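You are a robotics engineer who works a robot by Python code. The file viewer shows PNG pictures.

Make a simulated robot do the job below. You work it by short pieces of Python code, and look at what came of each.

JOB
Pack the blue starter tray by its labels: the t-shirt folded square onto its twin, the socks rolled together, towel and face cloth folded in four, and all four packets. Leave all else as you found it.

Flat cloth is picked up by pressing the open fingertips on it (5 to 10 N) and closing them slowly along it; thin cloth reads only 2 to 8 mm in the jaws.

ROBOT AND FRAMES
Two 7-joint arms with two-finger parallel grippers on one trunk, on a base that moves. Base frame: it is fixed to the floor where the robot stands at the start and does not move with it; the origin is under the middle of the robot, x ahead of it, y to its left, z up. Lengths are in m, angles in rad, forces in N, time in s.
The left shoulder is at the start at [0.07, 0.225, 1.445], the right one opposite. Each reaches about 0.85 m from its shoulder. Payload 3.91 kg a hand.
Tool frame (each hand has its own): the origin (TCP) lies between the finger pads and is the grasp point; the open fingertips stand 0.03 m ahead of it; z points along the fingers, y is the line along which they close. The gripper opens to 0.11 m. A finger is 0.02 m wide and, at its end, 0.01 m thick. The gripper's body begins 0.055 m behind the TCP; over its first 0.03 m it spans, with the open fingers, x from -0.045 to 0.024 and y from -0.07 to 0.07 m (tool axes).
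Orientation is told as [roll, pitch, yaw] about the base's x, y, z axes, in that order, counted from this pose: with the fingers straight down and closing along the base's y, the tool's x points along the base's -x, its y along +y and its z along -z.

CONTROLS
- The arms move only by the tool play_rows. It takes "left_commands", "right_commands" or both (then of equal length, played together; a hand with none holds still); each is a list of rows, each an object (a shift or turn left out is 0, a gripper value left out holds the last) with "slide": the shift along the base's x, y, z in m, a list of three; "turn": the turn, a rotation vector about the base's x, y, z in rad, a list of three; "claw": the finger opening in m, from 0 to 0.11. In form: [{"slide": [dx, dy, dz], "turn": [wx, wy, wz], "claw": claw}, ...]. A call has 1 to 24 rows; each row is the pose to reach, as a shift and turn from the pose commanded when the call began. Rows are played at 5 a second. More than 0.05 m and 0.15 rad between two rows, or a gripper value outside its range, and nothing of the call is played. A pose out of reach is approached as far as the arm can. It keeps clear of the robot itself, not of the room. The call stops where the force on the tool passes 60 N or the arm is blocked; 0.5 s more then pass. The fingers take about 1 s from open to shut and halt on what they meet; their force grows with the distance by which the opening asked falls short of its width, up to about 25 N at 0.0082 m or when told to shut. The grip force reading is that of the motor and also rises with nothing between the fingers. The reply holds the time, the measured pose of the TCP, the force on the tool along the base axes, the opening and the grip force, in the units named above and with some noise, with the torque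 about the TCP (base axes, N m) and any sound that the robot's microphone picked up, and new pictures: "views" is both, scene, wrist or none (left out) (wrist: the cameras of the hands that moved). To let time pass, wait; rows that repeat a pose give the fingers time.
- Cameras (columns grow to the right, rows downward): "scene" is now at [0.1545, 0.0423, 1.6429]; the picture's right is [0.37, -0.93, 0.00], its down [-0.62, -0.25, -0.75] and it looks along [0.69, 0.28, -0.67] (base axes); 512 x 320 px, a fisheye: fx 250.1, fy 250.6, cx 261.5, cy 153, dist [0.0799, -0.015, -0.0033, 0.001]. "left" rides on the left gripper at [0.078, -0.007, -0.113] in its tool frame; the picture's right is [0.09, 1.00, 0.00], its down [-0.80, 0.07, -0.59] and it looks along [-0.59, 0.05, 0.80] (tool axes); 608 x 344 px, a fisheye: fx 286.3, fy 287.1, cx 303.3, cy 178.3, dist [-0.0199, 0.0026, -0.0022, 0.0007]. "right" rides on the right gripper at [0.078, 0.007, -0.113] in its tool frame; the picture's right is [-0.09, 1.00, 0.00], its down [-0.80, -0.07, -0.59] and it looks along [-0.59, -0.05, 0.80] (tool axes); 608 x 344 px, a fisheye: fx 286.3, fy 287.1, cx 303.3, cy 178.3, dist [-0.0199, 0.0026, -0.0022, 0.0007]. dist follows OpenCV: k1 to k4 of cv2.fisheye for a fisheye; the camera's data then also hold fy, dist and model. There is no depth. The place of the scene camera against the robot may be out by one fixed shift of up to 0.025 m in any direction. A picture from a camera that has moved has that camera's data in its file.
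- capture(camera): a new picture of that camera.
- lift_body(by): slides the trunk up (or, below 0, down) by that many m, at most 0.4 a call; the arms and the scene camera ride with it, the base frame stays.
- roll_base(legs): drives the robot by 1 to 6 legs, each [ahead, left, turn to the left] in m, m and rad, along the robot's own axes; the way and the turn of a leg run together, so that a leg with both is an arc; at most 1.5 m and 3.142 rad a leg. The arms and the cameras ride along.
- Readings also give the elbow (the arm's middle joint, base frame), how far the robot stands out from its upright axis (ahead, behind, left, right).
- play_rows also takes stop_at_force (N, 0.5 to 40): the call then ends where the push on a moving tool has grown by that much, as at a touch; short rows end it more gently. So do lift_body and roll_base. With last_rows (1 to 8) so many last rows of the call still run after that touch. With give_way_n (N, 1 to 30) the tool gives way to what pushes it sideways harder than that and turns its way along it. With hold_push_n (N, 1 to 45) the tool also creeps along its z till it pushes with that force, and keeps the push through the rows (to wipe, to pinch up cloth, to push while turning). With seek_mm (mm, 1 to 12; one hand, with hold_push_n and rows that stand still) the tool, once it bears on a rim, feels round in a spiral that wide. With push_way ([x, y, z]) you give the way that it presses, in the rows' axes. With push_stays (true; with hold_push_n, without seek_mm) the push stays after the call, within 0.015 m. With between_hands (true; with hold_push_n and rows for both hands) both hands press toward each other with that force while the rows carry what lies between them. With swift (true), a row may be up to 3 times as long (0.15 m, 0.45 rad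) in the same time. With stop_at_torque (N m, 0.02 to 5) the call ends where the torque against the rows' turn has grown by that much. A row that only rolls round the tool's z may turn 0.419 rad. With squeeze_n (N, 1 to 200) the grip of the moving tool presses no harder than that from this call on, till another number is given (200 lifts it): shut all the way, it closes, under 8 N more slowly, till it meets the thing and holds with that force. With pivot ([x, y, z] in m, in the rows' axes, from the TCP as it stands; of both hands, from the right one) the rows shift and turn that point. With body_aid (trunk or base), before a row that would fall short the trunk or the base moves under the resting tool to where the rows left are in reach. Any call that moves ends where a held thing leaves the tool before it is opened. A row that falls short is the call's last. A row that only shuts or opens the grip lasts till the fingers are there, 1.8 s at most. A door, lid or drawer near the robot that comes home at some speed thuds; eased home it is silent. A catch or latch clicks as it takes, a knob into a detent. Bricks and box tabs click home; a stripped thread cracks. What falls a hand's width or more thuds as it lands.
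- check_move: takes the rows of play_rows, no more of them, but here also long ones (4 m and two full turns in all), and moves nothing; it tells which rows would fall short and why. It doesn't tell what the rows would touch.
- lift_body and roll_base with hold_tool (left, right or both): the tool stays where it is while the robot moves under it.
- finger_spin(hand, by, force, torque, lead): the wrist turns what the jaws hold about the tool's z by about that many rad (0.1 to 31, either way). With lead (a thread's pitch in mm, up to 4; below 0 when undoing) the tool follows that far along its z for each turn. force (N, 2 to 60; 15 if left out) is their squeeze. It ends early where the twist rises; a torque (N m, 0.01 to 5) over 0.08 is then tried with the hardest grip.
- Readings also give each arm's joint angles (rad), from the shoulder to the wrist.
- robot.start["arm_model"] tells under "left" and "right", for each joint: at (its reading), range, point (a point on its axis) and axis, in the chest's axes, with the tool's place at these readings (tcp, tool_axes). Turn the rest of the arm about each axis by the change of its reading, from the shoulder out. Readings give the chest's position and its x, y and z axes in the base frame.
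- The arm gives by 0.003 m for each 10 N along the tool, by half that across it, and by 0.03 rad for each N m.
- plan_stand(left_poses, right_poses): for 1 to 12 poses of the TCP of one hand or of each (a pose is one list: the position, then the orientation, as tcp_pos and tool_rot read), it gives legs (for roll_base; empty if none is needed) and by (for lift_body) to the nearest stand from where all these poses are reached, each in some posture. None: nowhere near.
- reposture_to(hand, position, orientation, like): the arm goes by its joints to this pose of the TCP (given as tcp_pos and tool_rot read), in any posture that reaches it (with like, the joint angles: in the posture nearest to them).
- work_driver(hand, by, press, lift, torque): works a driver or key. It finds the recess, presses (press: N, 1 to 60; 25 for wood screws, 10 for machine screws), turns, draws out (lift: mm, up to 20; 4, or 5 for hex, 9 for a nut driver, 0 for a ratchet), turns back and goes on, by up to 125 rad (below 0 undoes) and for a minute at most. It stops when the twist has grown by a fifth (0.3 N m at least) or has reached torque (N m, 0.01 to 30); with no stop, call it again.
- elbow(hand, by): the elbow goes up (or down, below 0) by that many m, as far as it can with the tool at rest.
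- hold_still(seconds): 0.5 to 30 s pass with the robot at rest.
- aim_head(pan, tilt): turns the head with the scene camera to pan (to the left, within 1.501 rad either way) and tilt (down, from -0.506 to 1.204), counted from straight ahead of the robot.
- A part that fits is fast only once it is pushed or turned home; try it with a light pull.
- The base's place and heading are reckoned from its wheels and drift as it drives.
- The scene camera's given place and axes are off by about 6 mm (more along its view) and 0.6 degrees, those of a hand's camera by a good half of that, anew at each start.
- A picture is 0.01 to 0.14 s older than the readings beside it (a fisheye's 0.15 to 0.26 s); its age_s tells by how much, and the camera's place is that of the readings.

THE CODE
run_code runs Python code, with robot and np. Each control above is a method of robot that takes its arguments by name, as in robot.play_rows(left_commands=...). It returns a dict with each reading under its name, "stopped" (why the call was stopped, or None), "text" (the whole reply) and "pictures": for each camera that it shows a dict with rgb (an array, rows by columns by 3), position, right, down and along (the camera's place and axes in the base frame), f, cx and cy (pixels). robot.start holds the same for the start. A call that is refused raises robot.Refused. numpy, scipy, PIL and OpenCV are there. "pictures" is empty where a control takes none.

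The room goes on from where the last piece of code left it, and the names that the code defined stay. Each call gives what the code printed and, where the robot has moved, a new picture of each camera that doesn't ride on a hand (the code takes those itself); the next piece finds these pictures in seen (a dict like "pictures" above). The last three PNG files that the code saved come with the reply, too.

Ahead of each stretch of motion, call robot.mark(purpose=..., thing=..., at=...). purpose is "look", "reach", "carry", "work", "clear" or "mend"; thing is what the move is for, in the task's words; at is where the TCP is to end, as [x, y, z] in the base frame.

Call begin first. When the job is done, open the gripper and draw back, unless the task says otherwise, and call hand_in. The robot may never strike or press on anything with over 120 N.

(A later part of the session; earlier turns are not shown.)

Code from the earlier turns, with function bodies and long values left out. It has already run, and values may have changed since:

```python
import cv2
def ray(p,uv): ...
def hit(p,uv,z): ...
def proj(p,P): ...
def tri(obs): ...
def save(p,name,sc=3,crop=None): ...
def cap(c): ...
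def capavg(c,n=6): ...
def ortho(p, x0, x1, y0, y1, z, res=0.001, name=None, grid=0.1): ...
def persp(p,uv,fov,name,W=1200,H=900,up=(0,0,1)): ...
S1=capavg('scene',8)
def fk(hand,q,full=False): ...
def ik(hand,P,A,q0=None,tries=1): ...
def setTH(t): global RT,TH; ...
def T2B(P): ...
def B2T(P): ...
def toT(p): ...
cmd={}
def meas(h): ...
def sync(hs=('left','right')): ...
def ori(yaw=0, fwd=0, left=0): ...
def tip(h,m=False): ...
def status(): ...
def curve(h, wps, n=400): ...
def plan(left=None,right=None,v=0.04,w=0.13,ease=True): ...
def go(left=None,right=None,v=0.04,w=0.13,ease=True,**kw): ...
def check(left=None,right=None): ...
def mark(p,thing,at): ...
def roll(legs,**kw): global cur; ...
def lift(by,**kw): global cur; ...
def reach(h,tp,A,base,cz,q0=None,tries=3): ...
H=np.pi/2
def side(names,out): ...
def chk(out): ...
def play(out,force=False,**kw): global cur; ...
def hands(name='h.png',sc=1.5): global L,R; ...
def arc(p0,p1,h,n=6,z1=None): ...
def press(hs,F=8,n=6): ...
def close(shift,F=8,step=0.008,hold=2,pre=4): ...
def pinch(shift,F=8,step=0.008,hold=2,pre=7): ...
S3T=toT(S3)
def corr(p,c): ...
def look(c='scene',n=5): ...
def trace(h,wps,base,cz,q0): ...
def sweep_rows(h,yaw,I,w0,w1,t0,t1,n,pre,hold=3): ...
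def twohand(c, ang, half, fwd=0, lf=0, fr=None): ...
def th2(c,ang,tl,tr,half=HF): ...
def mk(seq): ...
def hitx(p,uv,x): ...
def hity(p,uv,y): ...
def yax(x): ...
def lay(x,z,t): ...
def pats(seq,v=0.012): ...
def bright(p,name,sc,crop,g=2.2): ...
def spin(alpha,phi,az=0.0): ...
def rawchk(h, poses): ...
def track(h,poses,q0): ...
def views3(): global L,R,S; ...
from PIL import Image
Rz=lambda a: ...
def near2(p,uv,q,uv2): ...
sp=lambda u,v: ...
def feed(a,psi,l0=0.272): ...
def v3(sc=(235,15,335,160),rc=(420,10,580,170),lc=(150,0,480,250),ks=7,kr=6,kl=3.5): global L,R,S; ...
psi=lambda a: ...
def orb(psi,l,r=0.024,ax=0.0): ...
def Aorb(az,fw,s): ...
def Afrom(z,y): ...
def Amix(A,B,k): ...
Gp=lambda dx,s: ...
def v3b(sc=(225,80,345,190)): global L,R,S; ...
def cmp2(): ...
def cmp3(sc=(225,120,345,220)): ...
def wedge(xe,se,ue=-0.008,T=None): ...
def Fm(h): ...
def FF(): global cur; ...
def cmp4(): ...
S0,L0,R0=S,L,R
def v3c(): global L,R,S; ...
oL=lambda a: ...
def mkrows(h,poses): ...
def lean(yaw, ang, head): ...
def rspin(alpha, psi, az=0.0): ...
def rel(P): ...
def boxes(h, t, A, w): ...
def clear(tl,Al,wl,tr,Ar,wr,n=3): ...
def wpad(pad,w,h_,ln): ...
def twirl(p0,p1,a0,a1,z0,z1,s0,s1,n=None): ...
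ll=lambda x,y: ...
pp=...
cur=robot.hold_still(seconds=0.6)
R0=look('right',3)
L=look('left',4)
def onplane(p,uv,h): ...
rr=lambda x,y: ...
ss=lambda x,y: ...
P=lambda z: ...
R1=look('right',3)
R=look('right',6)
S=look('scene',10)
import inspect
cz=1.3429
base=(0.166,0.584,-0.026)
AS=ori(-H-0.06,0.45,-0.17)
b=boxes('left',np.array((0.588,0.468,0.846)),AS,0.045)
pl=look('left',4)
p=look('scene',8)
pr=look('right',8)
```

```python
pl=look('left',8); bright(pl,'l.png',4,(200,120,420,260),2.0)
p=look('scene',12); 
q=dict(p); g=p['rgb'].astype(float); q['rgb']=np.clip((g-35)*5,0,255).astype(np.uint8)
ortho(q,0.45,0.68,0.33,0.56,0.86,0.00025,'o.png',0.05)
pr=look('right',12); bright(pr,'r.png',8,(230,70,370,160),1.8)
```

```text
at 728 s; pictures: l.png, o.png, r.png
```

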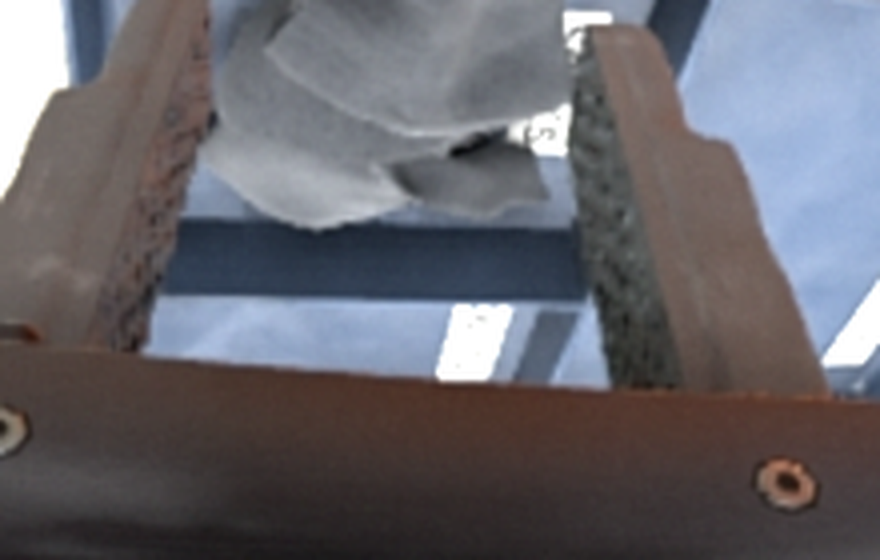

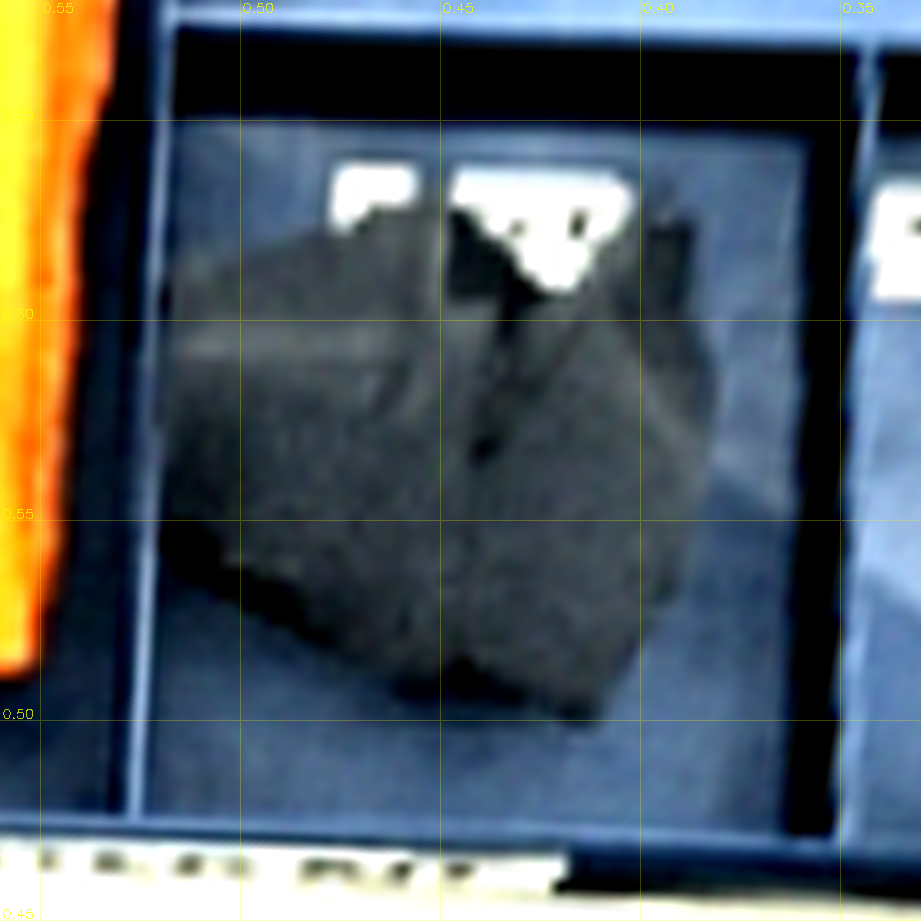

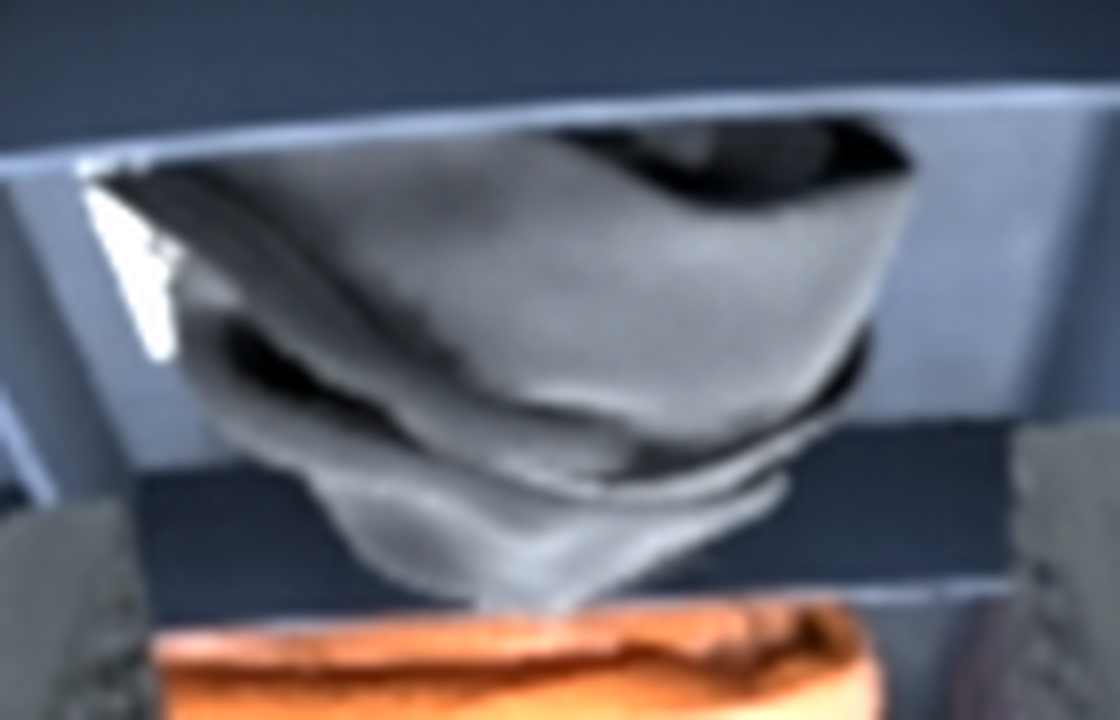

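```python
bright(pl,'l.png',6,(225,50,385,190),1.9)
```

```text
at 728 s; pictures: l.png
```

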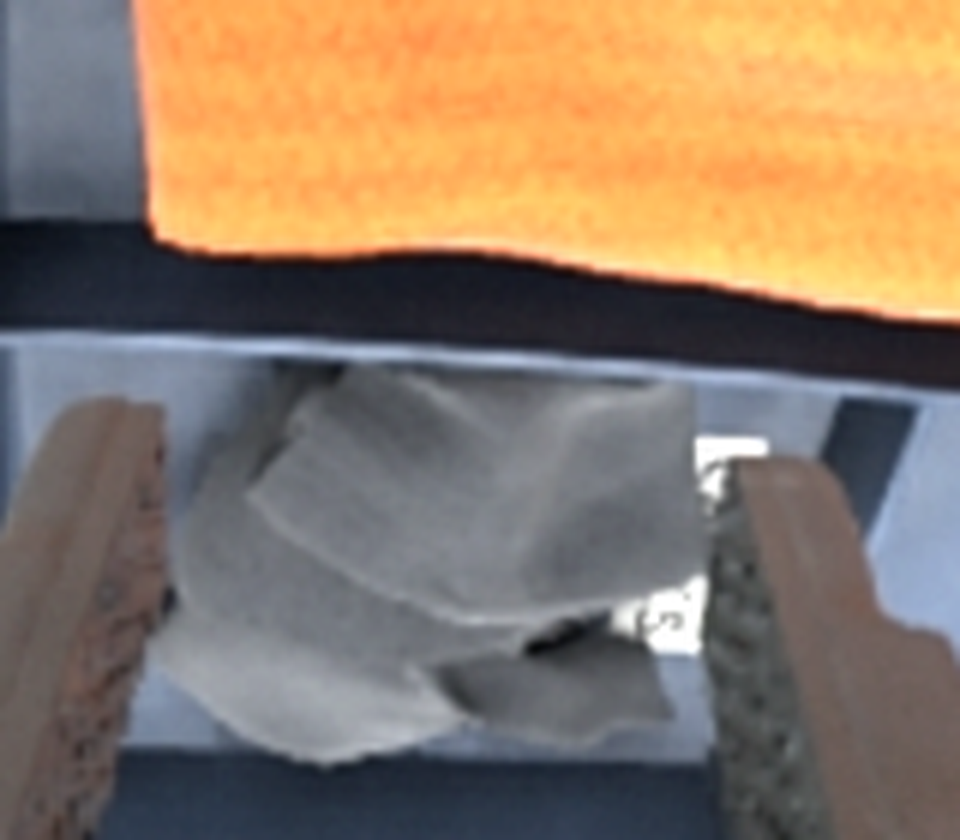

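```python
Lc=lambda x,y:(225+x/6,50+y/6); Rc=lambda x,y:(230+x/8,70+y/8)
for n,a,b in [('cuff corner',(250,490),(790,485)),('tube near',(155,645),(912,165)),('flap',(670,720),(85,175)),('tube top',(325,762),(700,210)),('outer top',(490,620),(590,492)),('outer far',(708,570),(175,290)),('pleat',(410,670),(530,400))]:
    print(n,[np.round(x,3) for x in near2(pl,Lc(*a),pr,Rc(*b))])
```

```text
cuff corner [array([0.529, 0.482, 0.86 ]), np.float64(0.001)]
tube near [array([0.506, 0.407, 0.836]), np.float64(0.0)]
flap [array([0.647, 0.382, 0.839]), np.float64(0.003)]
tube top [array([0.547, 0.386, 0.857]), np.float64(0.005)]
outer top [array([0.576, 0.457, 0.873]), np.float64(0.016)]
outer far [array([0.645, 0.434, 0.832]), np.float64(0.002)]
pleat [array([0.573, 0.43 , 0.865]), np.float64(0.009)]
at 728 s; pictures: none, as the robot has not moved
```

```python
mark('look','socks',(0.57,0.37,0.92))
print(clear(tip('left'),cmd['left'][1],0.05,(0.57,0.37,0.92),ori(H,0,0.3),0.11))
go(right=[((0.565,0.31,0.96),None,0.09),((0.57,0.37,0.92),ori(H,0,0.3),0.11)])
status()
pr2=look('right',10); bright(pr2,'r.png',4,(170,60,440,250),1.8)
```

```text
[(0.222, 'Lf2', 'Rbody'), (0.223, 'Lf1', 'Rbody'), (0.227, 'Lbody', 'Rbody')]
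left tip [0.5497 0.619  1.021 ] z [ 0.1  -0.25 -0.96] y [0.99 0.01 0.1 ] w 0.0499 gf 0.1 F [-1.3  1.7  1.2] elb [0.49 0.98 1.33] q [ 1.53  0.69 -1.66  2.16 -1.23 -0.17  1.46]
right tip [0.5693 0.3692 0.9203] z [ 0.    0.29 -0.96] y [-1.  0. -0.] w 0.11 gf 0.2 F [-0.6 -0.9  0.8] elb [0.34 0.1  1.22] q [ 0.72  1.03 -0.98  1.86 -1.33 -0.2   0.61]
base [0.166 0.584] -0.026 chest z 1.3416 t 729.5 stopped None
EXTRA ["right joints allow a turn about the tool's z of: [2.443, -3.665]"]
at 729 s; pictures: scene, r.png
```

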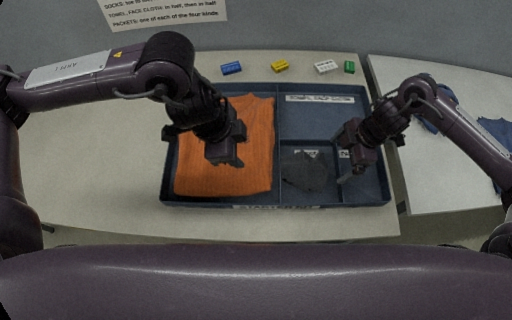

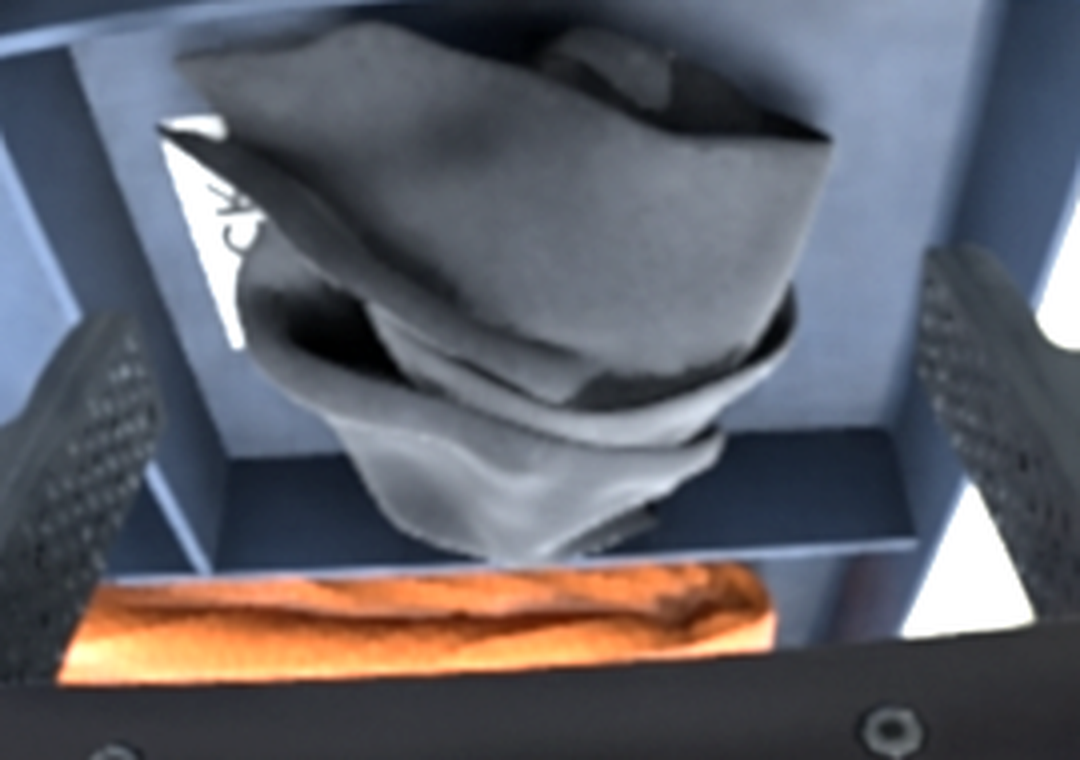

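```python
import os,glob,time
print(os.getcwd())
for f in sorted(glob.glob('*.png'),key=os.path.getmtime): print(f,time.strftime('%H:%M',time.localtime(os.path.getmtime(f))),end=' | ')
print()
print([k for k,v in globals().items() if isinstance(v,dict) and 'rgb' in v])
```

```text
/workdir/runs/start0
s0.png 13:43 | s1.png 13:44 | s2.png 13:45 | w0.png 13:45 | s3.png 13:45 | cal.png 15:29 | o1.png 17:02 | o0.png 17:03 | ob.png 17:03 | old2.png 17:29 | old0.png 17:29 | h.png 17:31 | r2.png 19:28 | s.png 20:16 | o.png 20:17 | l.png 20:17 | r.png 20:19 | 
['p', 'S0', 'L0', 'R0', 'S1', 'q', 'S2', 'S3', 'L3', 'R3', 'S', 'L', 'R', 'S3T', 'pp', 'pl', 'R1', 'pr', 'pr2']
at 729 s; pictures: none, as the robot has not moved
```

```python
for k in ('S0','S1','S2','S3','S3T'):
    print(k,np.round(globals()[k]['position'],2),np.round(globals()[k]['along'],2))
ortho(S3T,0.4,1.15,0.8,1.8,0.823,0.001,'o.png')
save(S1,'s.png',2)
```

```text
S0 [0.39 1.71 1.52] [ 0.45 -0.01 -0.89]
S1 [0.09 0.11 1.65] [ 0.24  0.73 -0.64]
S2 [0.13 0.   1.61] [ 0.45 -0.   -0.89]
S3 [0.16 1.22 1.61] [ 0.45  0.05 -0.89]
S3T [0.31 1.19 1.61] [ 0.45 -0.   -0.89]
at 729 s; pictures: o.png, s.png
```

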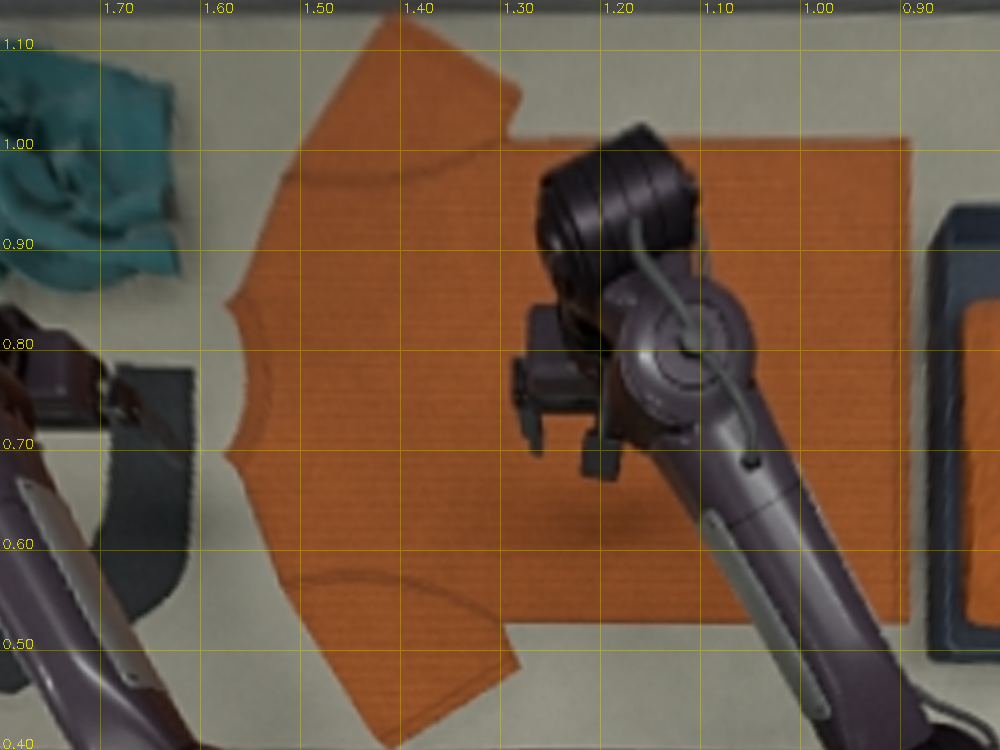

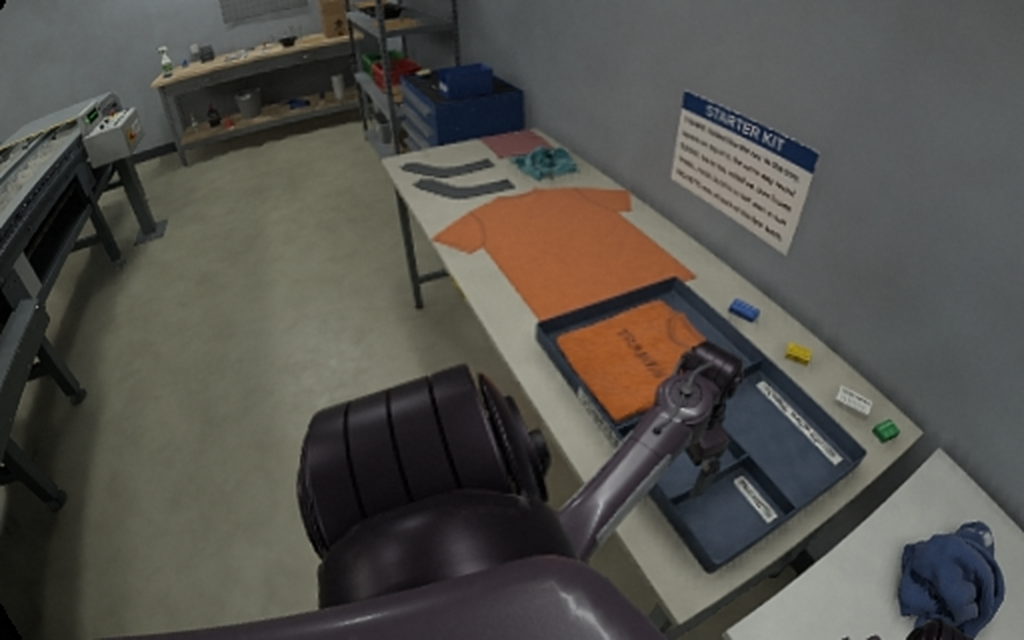

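```python
ortho(S0,0.4,1.15,1.5,2.2,0.823,0.001,'o.png')
bright(pr2,'r.png',6,(205,55,385,205),2.6)
```

```text
at 729 s; pictures: o.png, r.png
```

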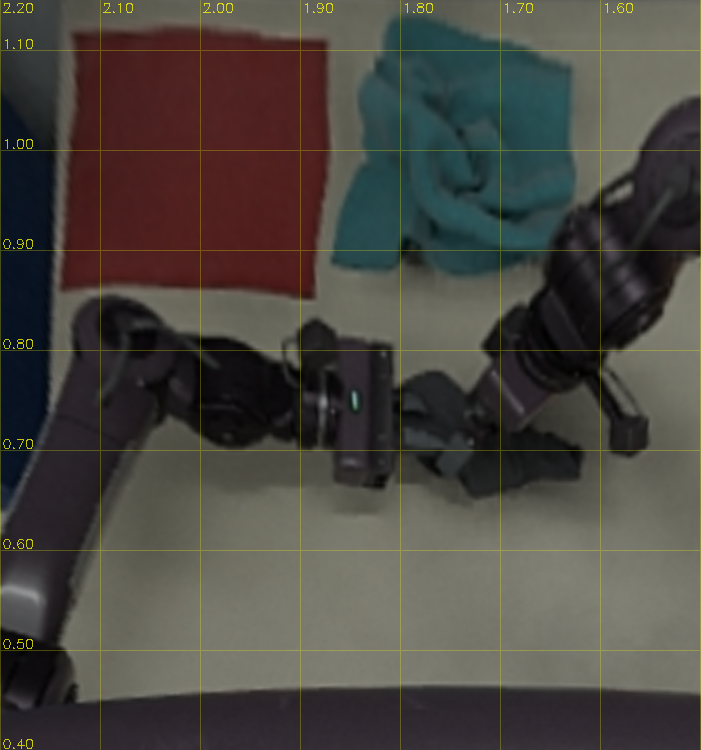

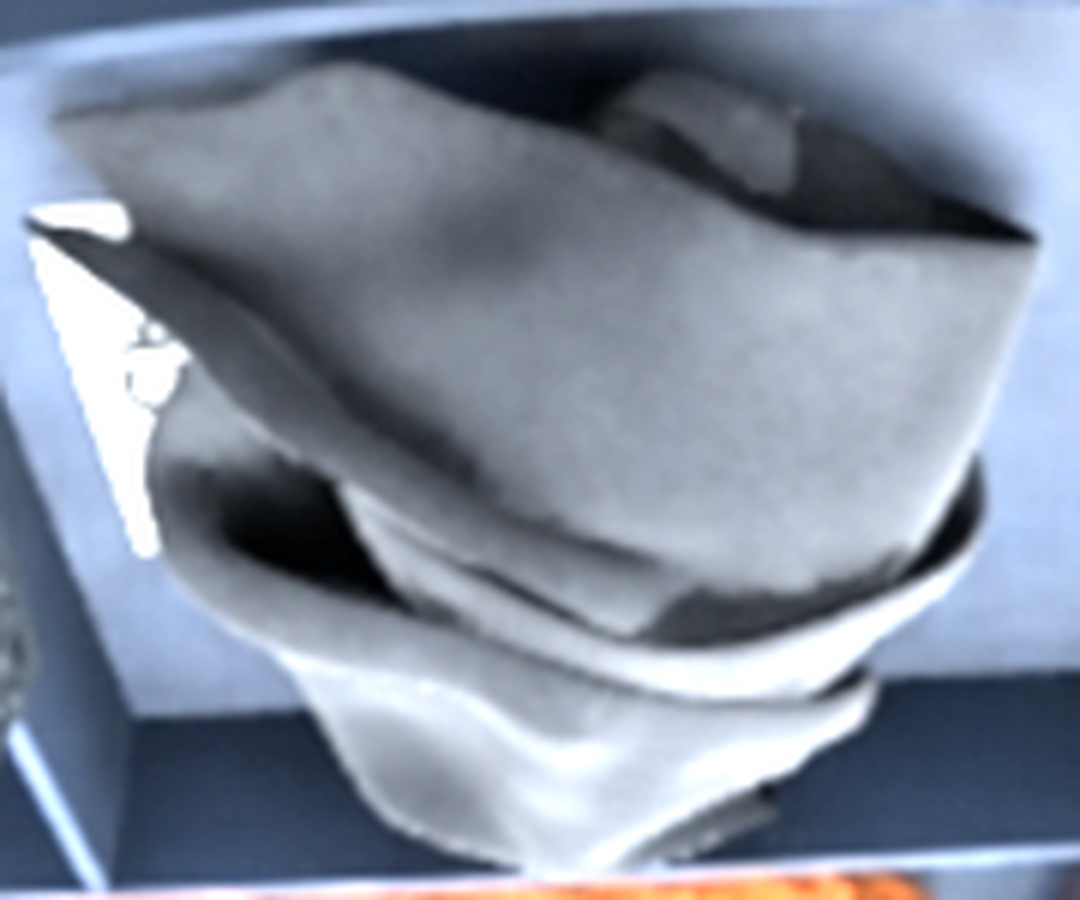

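```python
for k in ('S','L','R','pp','R1','L0','R0'):
    print(k,np.round(globals()[k]['position'],2),np.round(globals()[k]['along'],2), globals()[k]['rgb'].shape)
bright(R,'a1.png',3,(150,40,460,260),2.0); bright(L,'a2.png',3,(150,40,460,260),2.0); bright(S,'a3.png',6,(190,130,340,230),2.2)
```

```text
S [0.38 1.43 1.52] [ 0.45 -0.01 -0.89] (320, 512, 3)
L [0.67 1.59 0.95] [-0.24 -0.7  -0.67] (344, 608, 3)
R [0.53 1.25 1.  ] [ 0.3   0.56 -0.77] (344, 608, 3)
pp [0.66 1.59 1.04] [ 0.06 -0.8  -0.59] (344, 608, 3)
R1 [0.56 1.29 0.98] [ 0.24  0.59 -0.77] (344, 608, 3)
L0 [0.7  1.82 1.  ] [-0.03 -0.55 -0.83] (344, 608, 3)
R0 [0.59 1.36 0.98] [ 0.15  0.59 -0.79] (344, 608, 3)
at 729 s; pictures: a1.png, a2.png, a3.png
```

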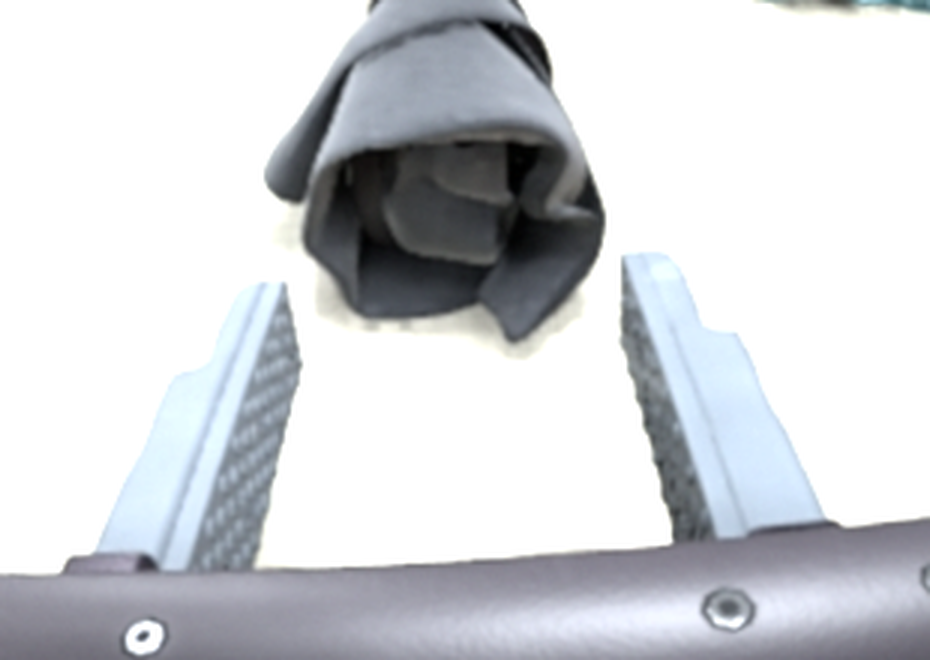

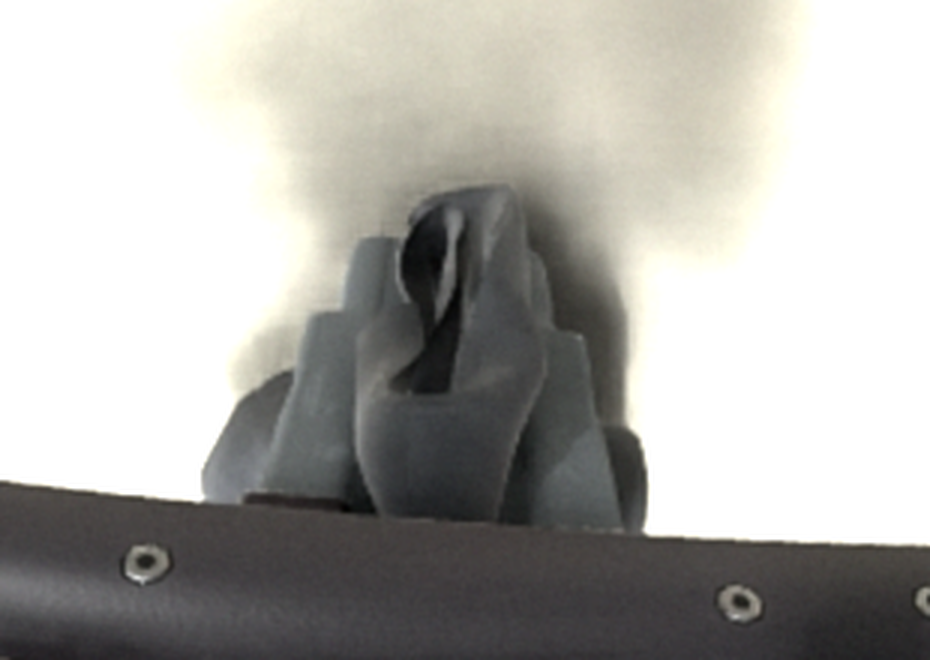

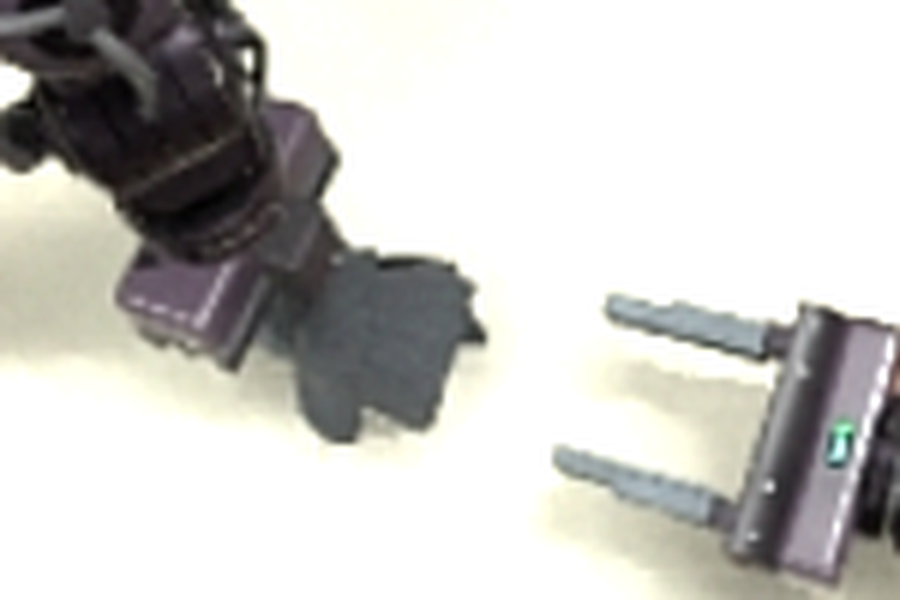

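View /workdir/runs/start0/r2.png

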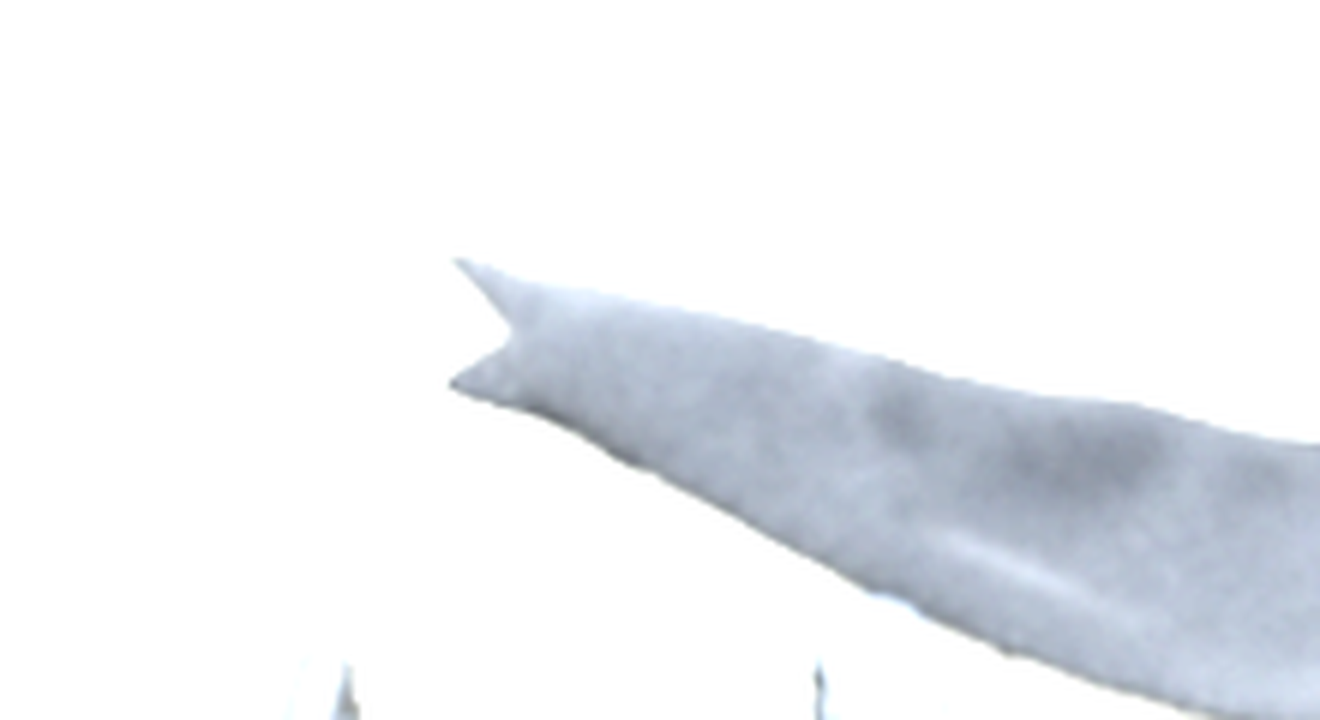

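```python
bright(R1,'a1.png',3,(150,40,460,260),2.0); bright(R0,'a2.png',3,(150,40,460,260),2.0); bright(pp,'a3.png',2,(50,0,560,280),1.6)
```

```text
at 729 s; pictures: a1.png, a2.png, a3.png
```

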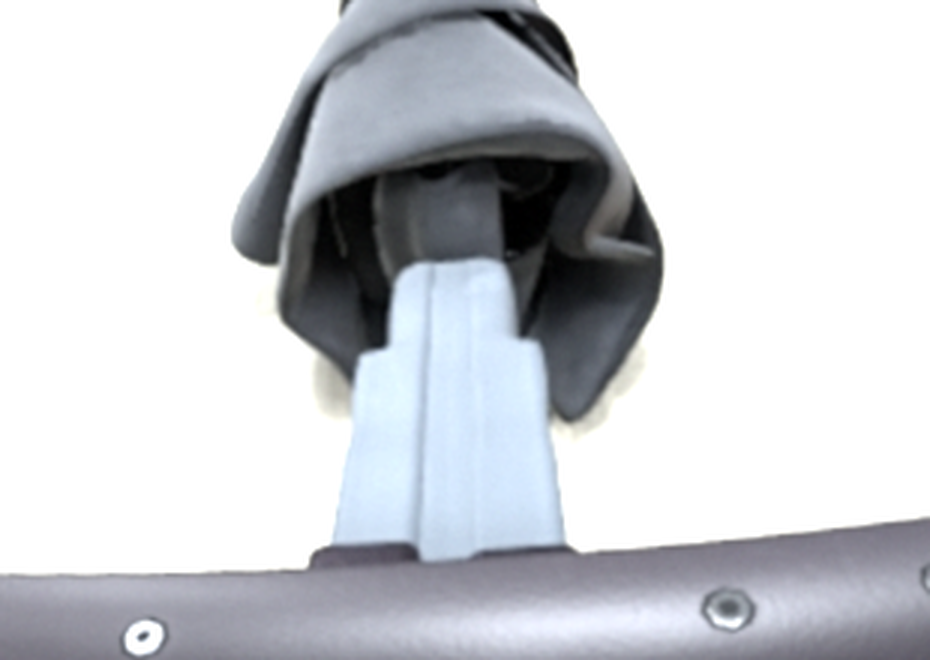

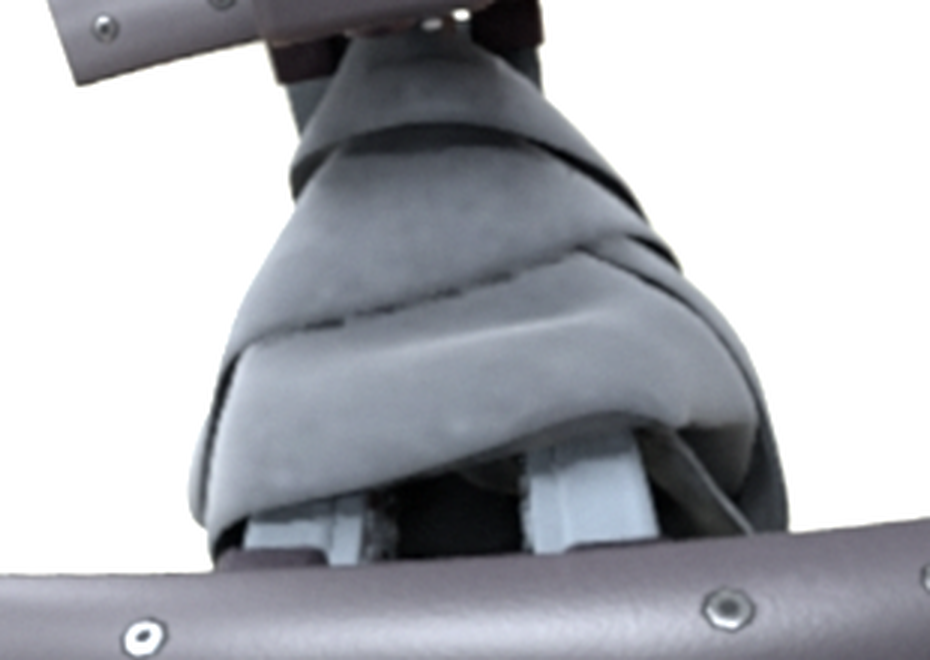

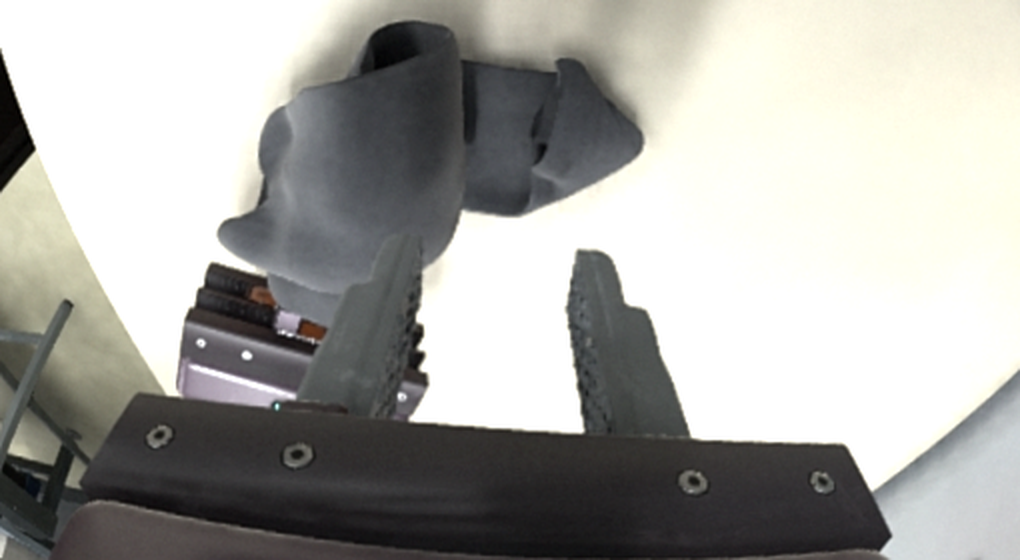

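```python
S1T=toT(S1) if abs(S1['position'][1]-0.11)<0.02 else S1
a=ortho(S1T,0.38,0.9,1.5,2.2,0.823,0.0007,'a1.png')
Image.open('o1.png').save('a2.png'); Image.open('ob.png').save('a3.png')
```

```text
at 729 s; pictures: a1.png, a2.png, a3.png
```

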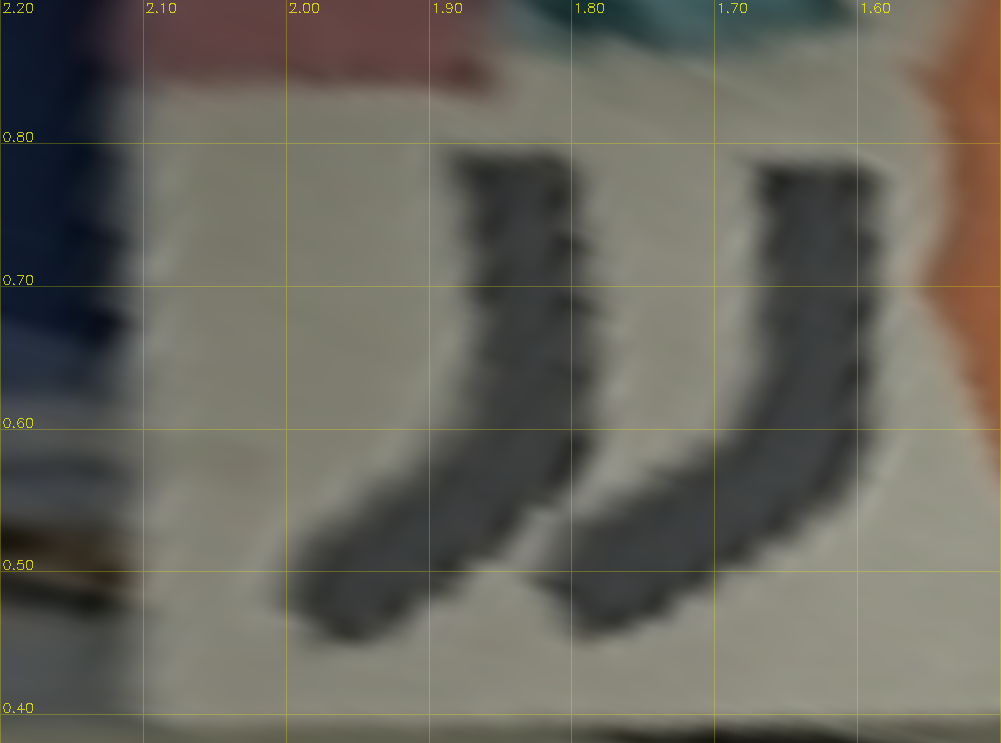

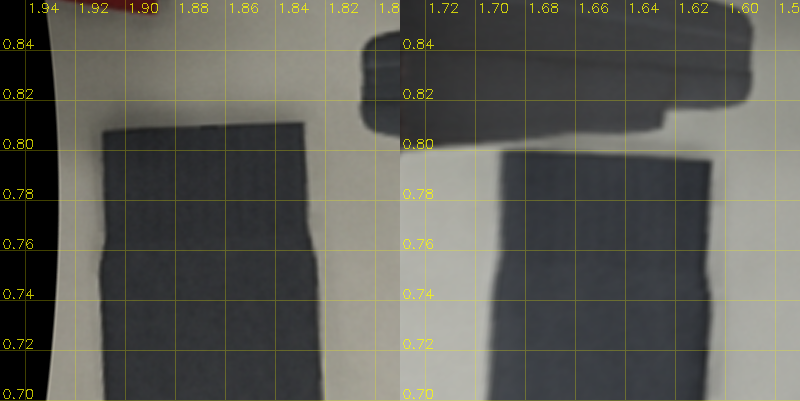

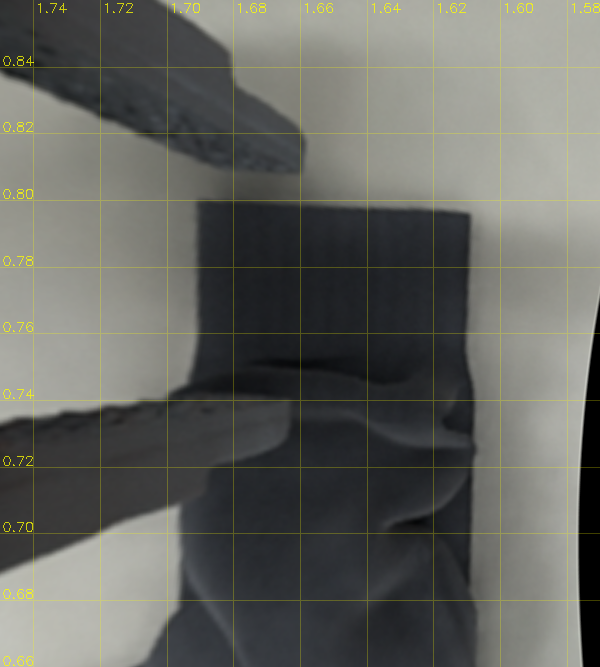

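```python
status()
pr2=look('right',24)
g=pr2['rgb'].astype(np.float32).mean(2)
c=g[55:205,205:385]
hp=c-cv2.GaussianBlur(c,(0,0),3)
im=np.clip(128+hp*18,0,255).astype(np.uint8)
Image.fromarray(cv2.resize(im,None,fx=6,fy=6,interpolation=cv2.INTER_CUBIC)).save('a1.png')
im=np.clip((np.maximum(c,0)/255)**0.55*420-40,0,255).astype(np.uint8)
Image.fromarray(cv2.resize(im,None,fx=6,fy=6,interpolation=cv2.INTER_CUBIC)).save('a2.png')
pl=look('left',24); g=pl['rgb'].astype(np.float32).mean(2); c=g[95:190,240:355]; hp=c-cv2.GaussianBlur(c,(0,0),3)
Image.fromarray(cv2.resize(np.clip(128+hp*18,0,255).astype(np.uint8),None,fx=8,fy=8,interpolation=cv2.INTER_CUBIC)).save('a3.png')
```

```text
left tip [0.5497 0.619  1.021 ] z [ 0.1  -0.25 -0.96] y [0.99 0.01 0.1 ] w 0.0499 gf 0.1 F [-1.3  1.7  1.2] elb [0.49 0.98 1.33] q [ 1.53  0.69 -1.66  2.16 -1.23 -0.17  1.46]
right tip [0.5693 0.3692 0.9203] z [ 0.    0.29 -0.96] y [-1.  0. -0.] w 0.11 gf 0.2 F [-0.6 -0.9  0.8] elb [0.34 0.1  1.22] q [ 0.72  1.03 -0.98  1.86 -1.33 -0.2   0.61]
base [0.166 0.584] -0.026 chest z 1.3416 t 729.5 stopped None
EXTRA ["right joints allow a turn about the tool's z of: [2.443, -3.665]"]
at 729 s; pictures: a1.png, a2.png, a3.png
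```

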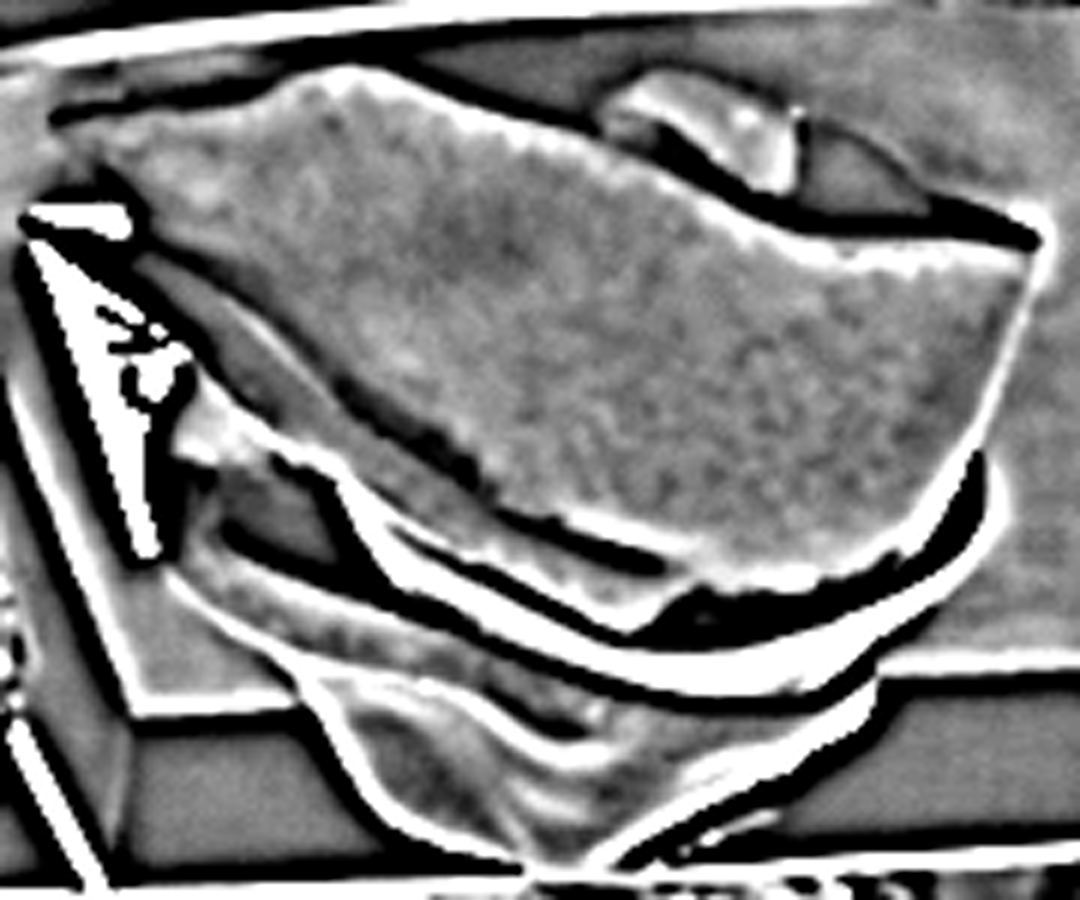

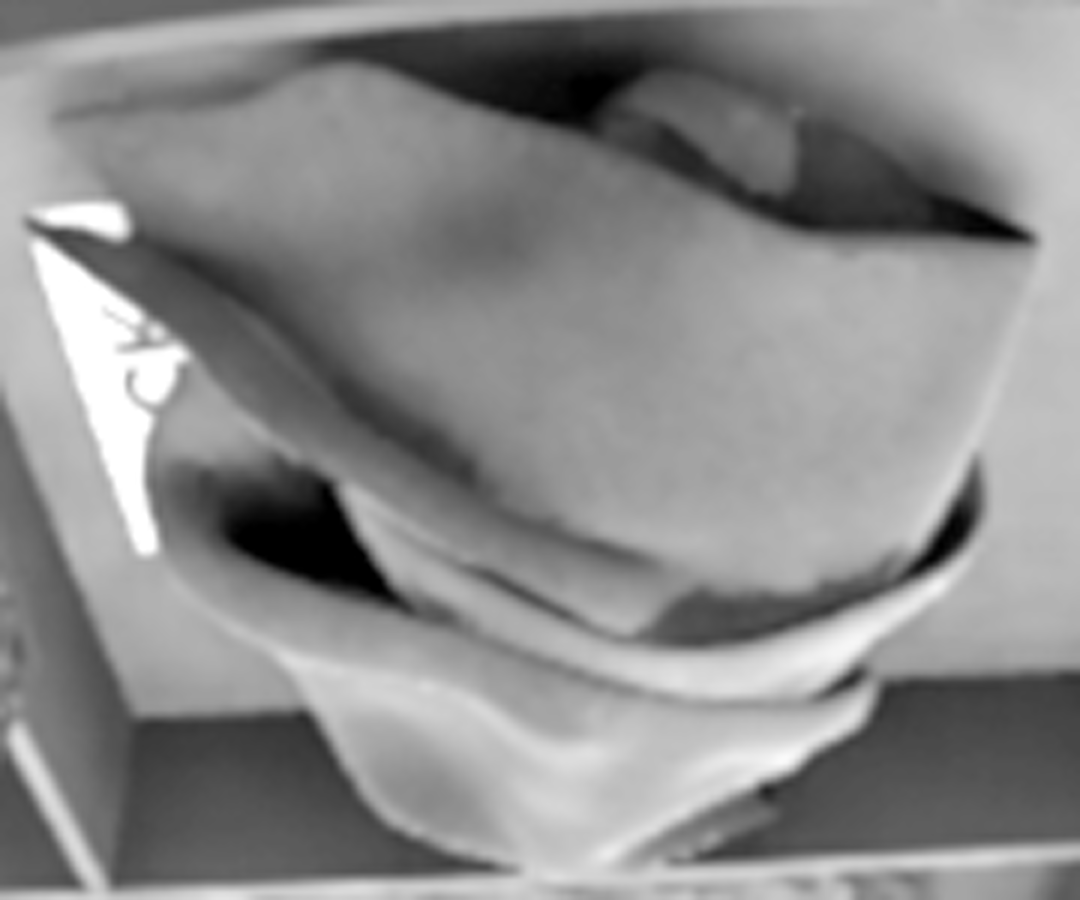

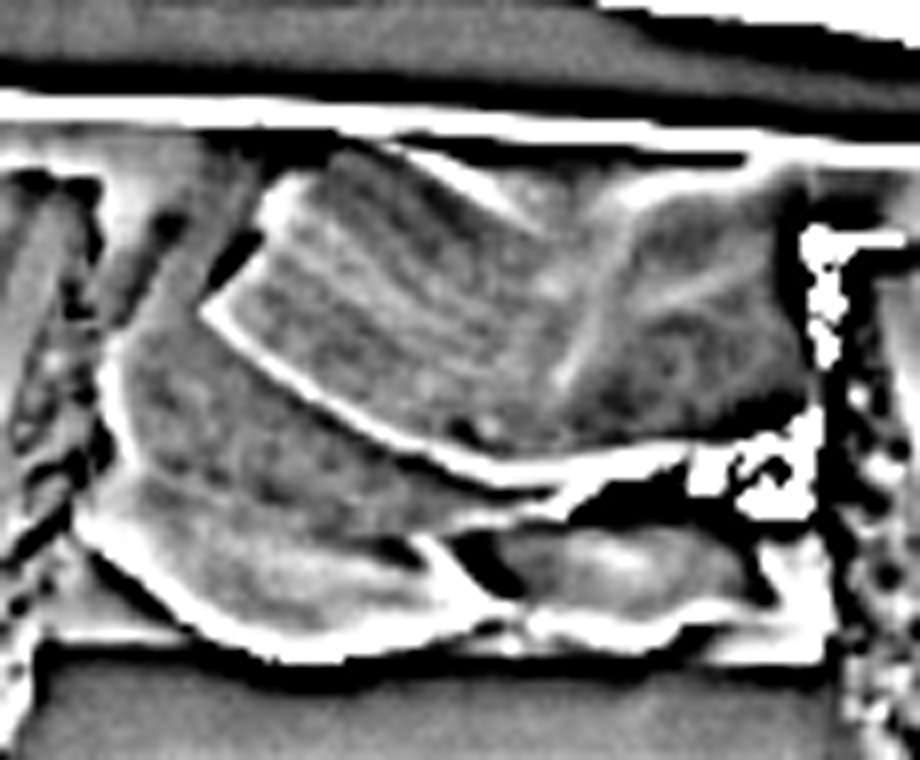

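```python
C=lambda x,y:(170+x/4,60+y/4)
for n,uv,z in [('top far-left',C(205,570),0.872),('top near-left',C(915,545),0.875),('floor far-left',C(228,458),0.825),('floor near-left',C(885,430),0.825),('top far-right',C(-20,52),0.872)]:
    print(n,np.round(hit(pr2,uv,z),3))
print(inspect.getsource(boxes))
def en(p,g=2.0):
    q=dict(p); q['rgb']=np.clip(p['rgb'].astype(float)*g,0,255).astype(np.uint8); return q
ortho(en(pl,1.8),0.45,0.69,0.33,0.56,0.84,0.0004,'a1.png',0.02)
ortho(en(pr2,2.0),0.45,0.69,0.33,0.56,0.84,0.0004,'a2.png',0.02)
p=look('scene',16); q=dict(p); q['rgb']=np.clip((p['rgb'].astype(float)-30)*4,0,255).astype(np.uint8)
ortho(q,0.45,0.69,0.33,0.56,0.84,0.0004,'a3.png',0.02)
side(['a1.png','a2.png','a3.png'],'o.png'); 
for f in ('a1.png','a2.png','a3.png'): os.remove(f)
print(pl['position'],pr2['position'],p['position'])
```

```text
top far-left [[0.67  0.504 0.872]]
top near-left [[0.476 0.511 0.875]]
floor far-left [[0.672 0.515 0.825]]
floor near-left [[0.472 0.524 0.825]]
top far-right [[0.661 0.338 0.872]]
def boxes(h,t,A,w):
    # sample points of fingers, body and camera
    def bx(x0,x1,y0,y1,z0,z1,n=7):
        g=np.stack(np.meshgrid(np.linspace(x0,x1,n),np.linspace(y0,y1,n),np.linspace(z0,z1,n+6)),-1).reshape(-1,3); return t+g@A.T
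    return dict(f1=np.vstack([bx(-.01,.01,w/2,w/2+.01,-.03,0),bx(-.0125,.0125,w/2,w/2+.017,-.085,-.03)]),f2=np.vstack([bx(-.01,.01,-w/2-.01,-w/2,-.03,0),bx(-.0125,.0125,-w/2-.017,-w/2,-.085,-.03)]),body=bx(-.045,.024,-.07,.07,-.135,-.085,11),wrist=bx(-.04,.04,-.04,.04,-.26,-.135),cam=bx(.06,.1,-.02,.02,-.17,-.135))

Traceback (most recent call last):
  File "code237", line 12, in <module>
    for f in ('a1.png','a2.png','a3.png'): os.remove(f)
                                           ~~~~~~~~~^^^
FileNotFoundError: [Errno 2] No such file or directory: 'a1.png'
at 729 s; pictures: o.png
```

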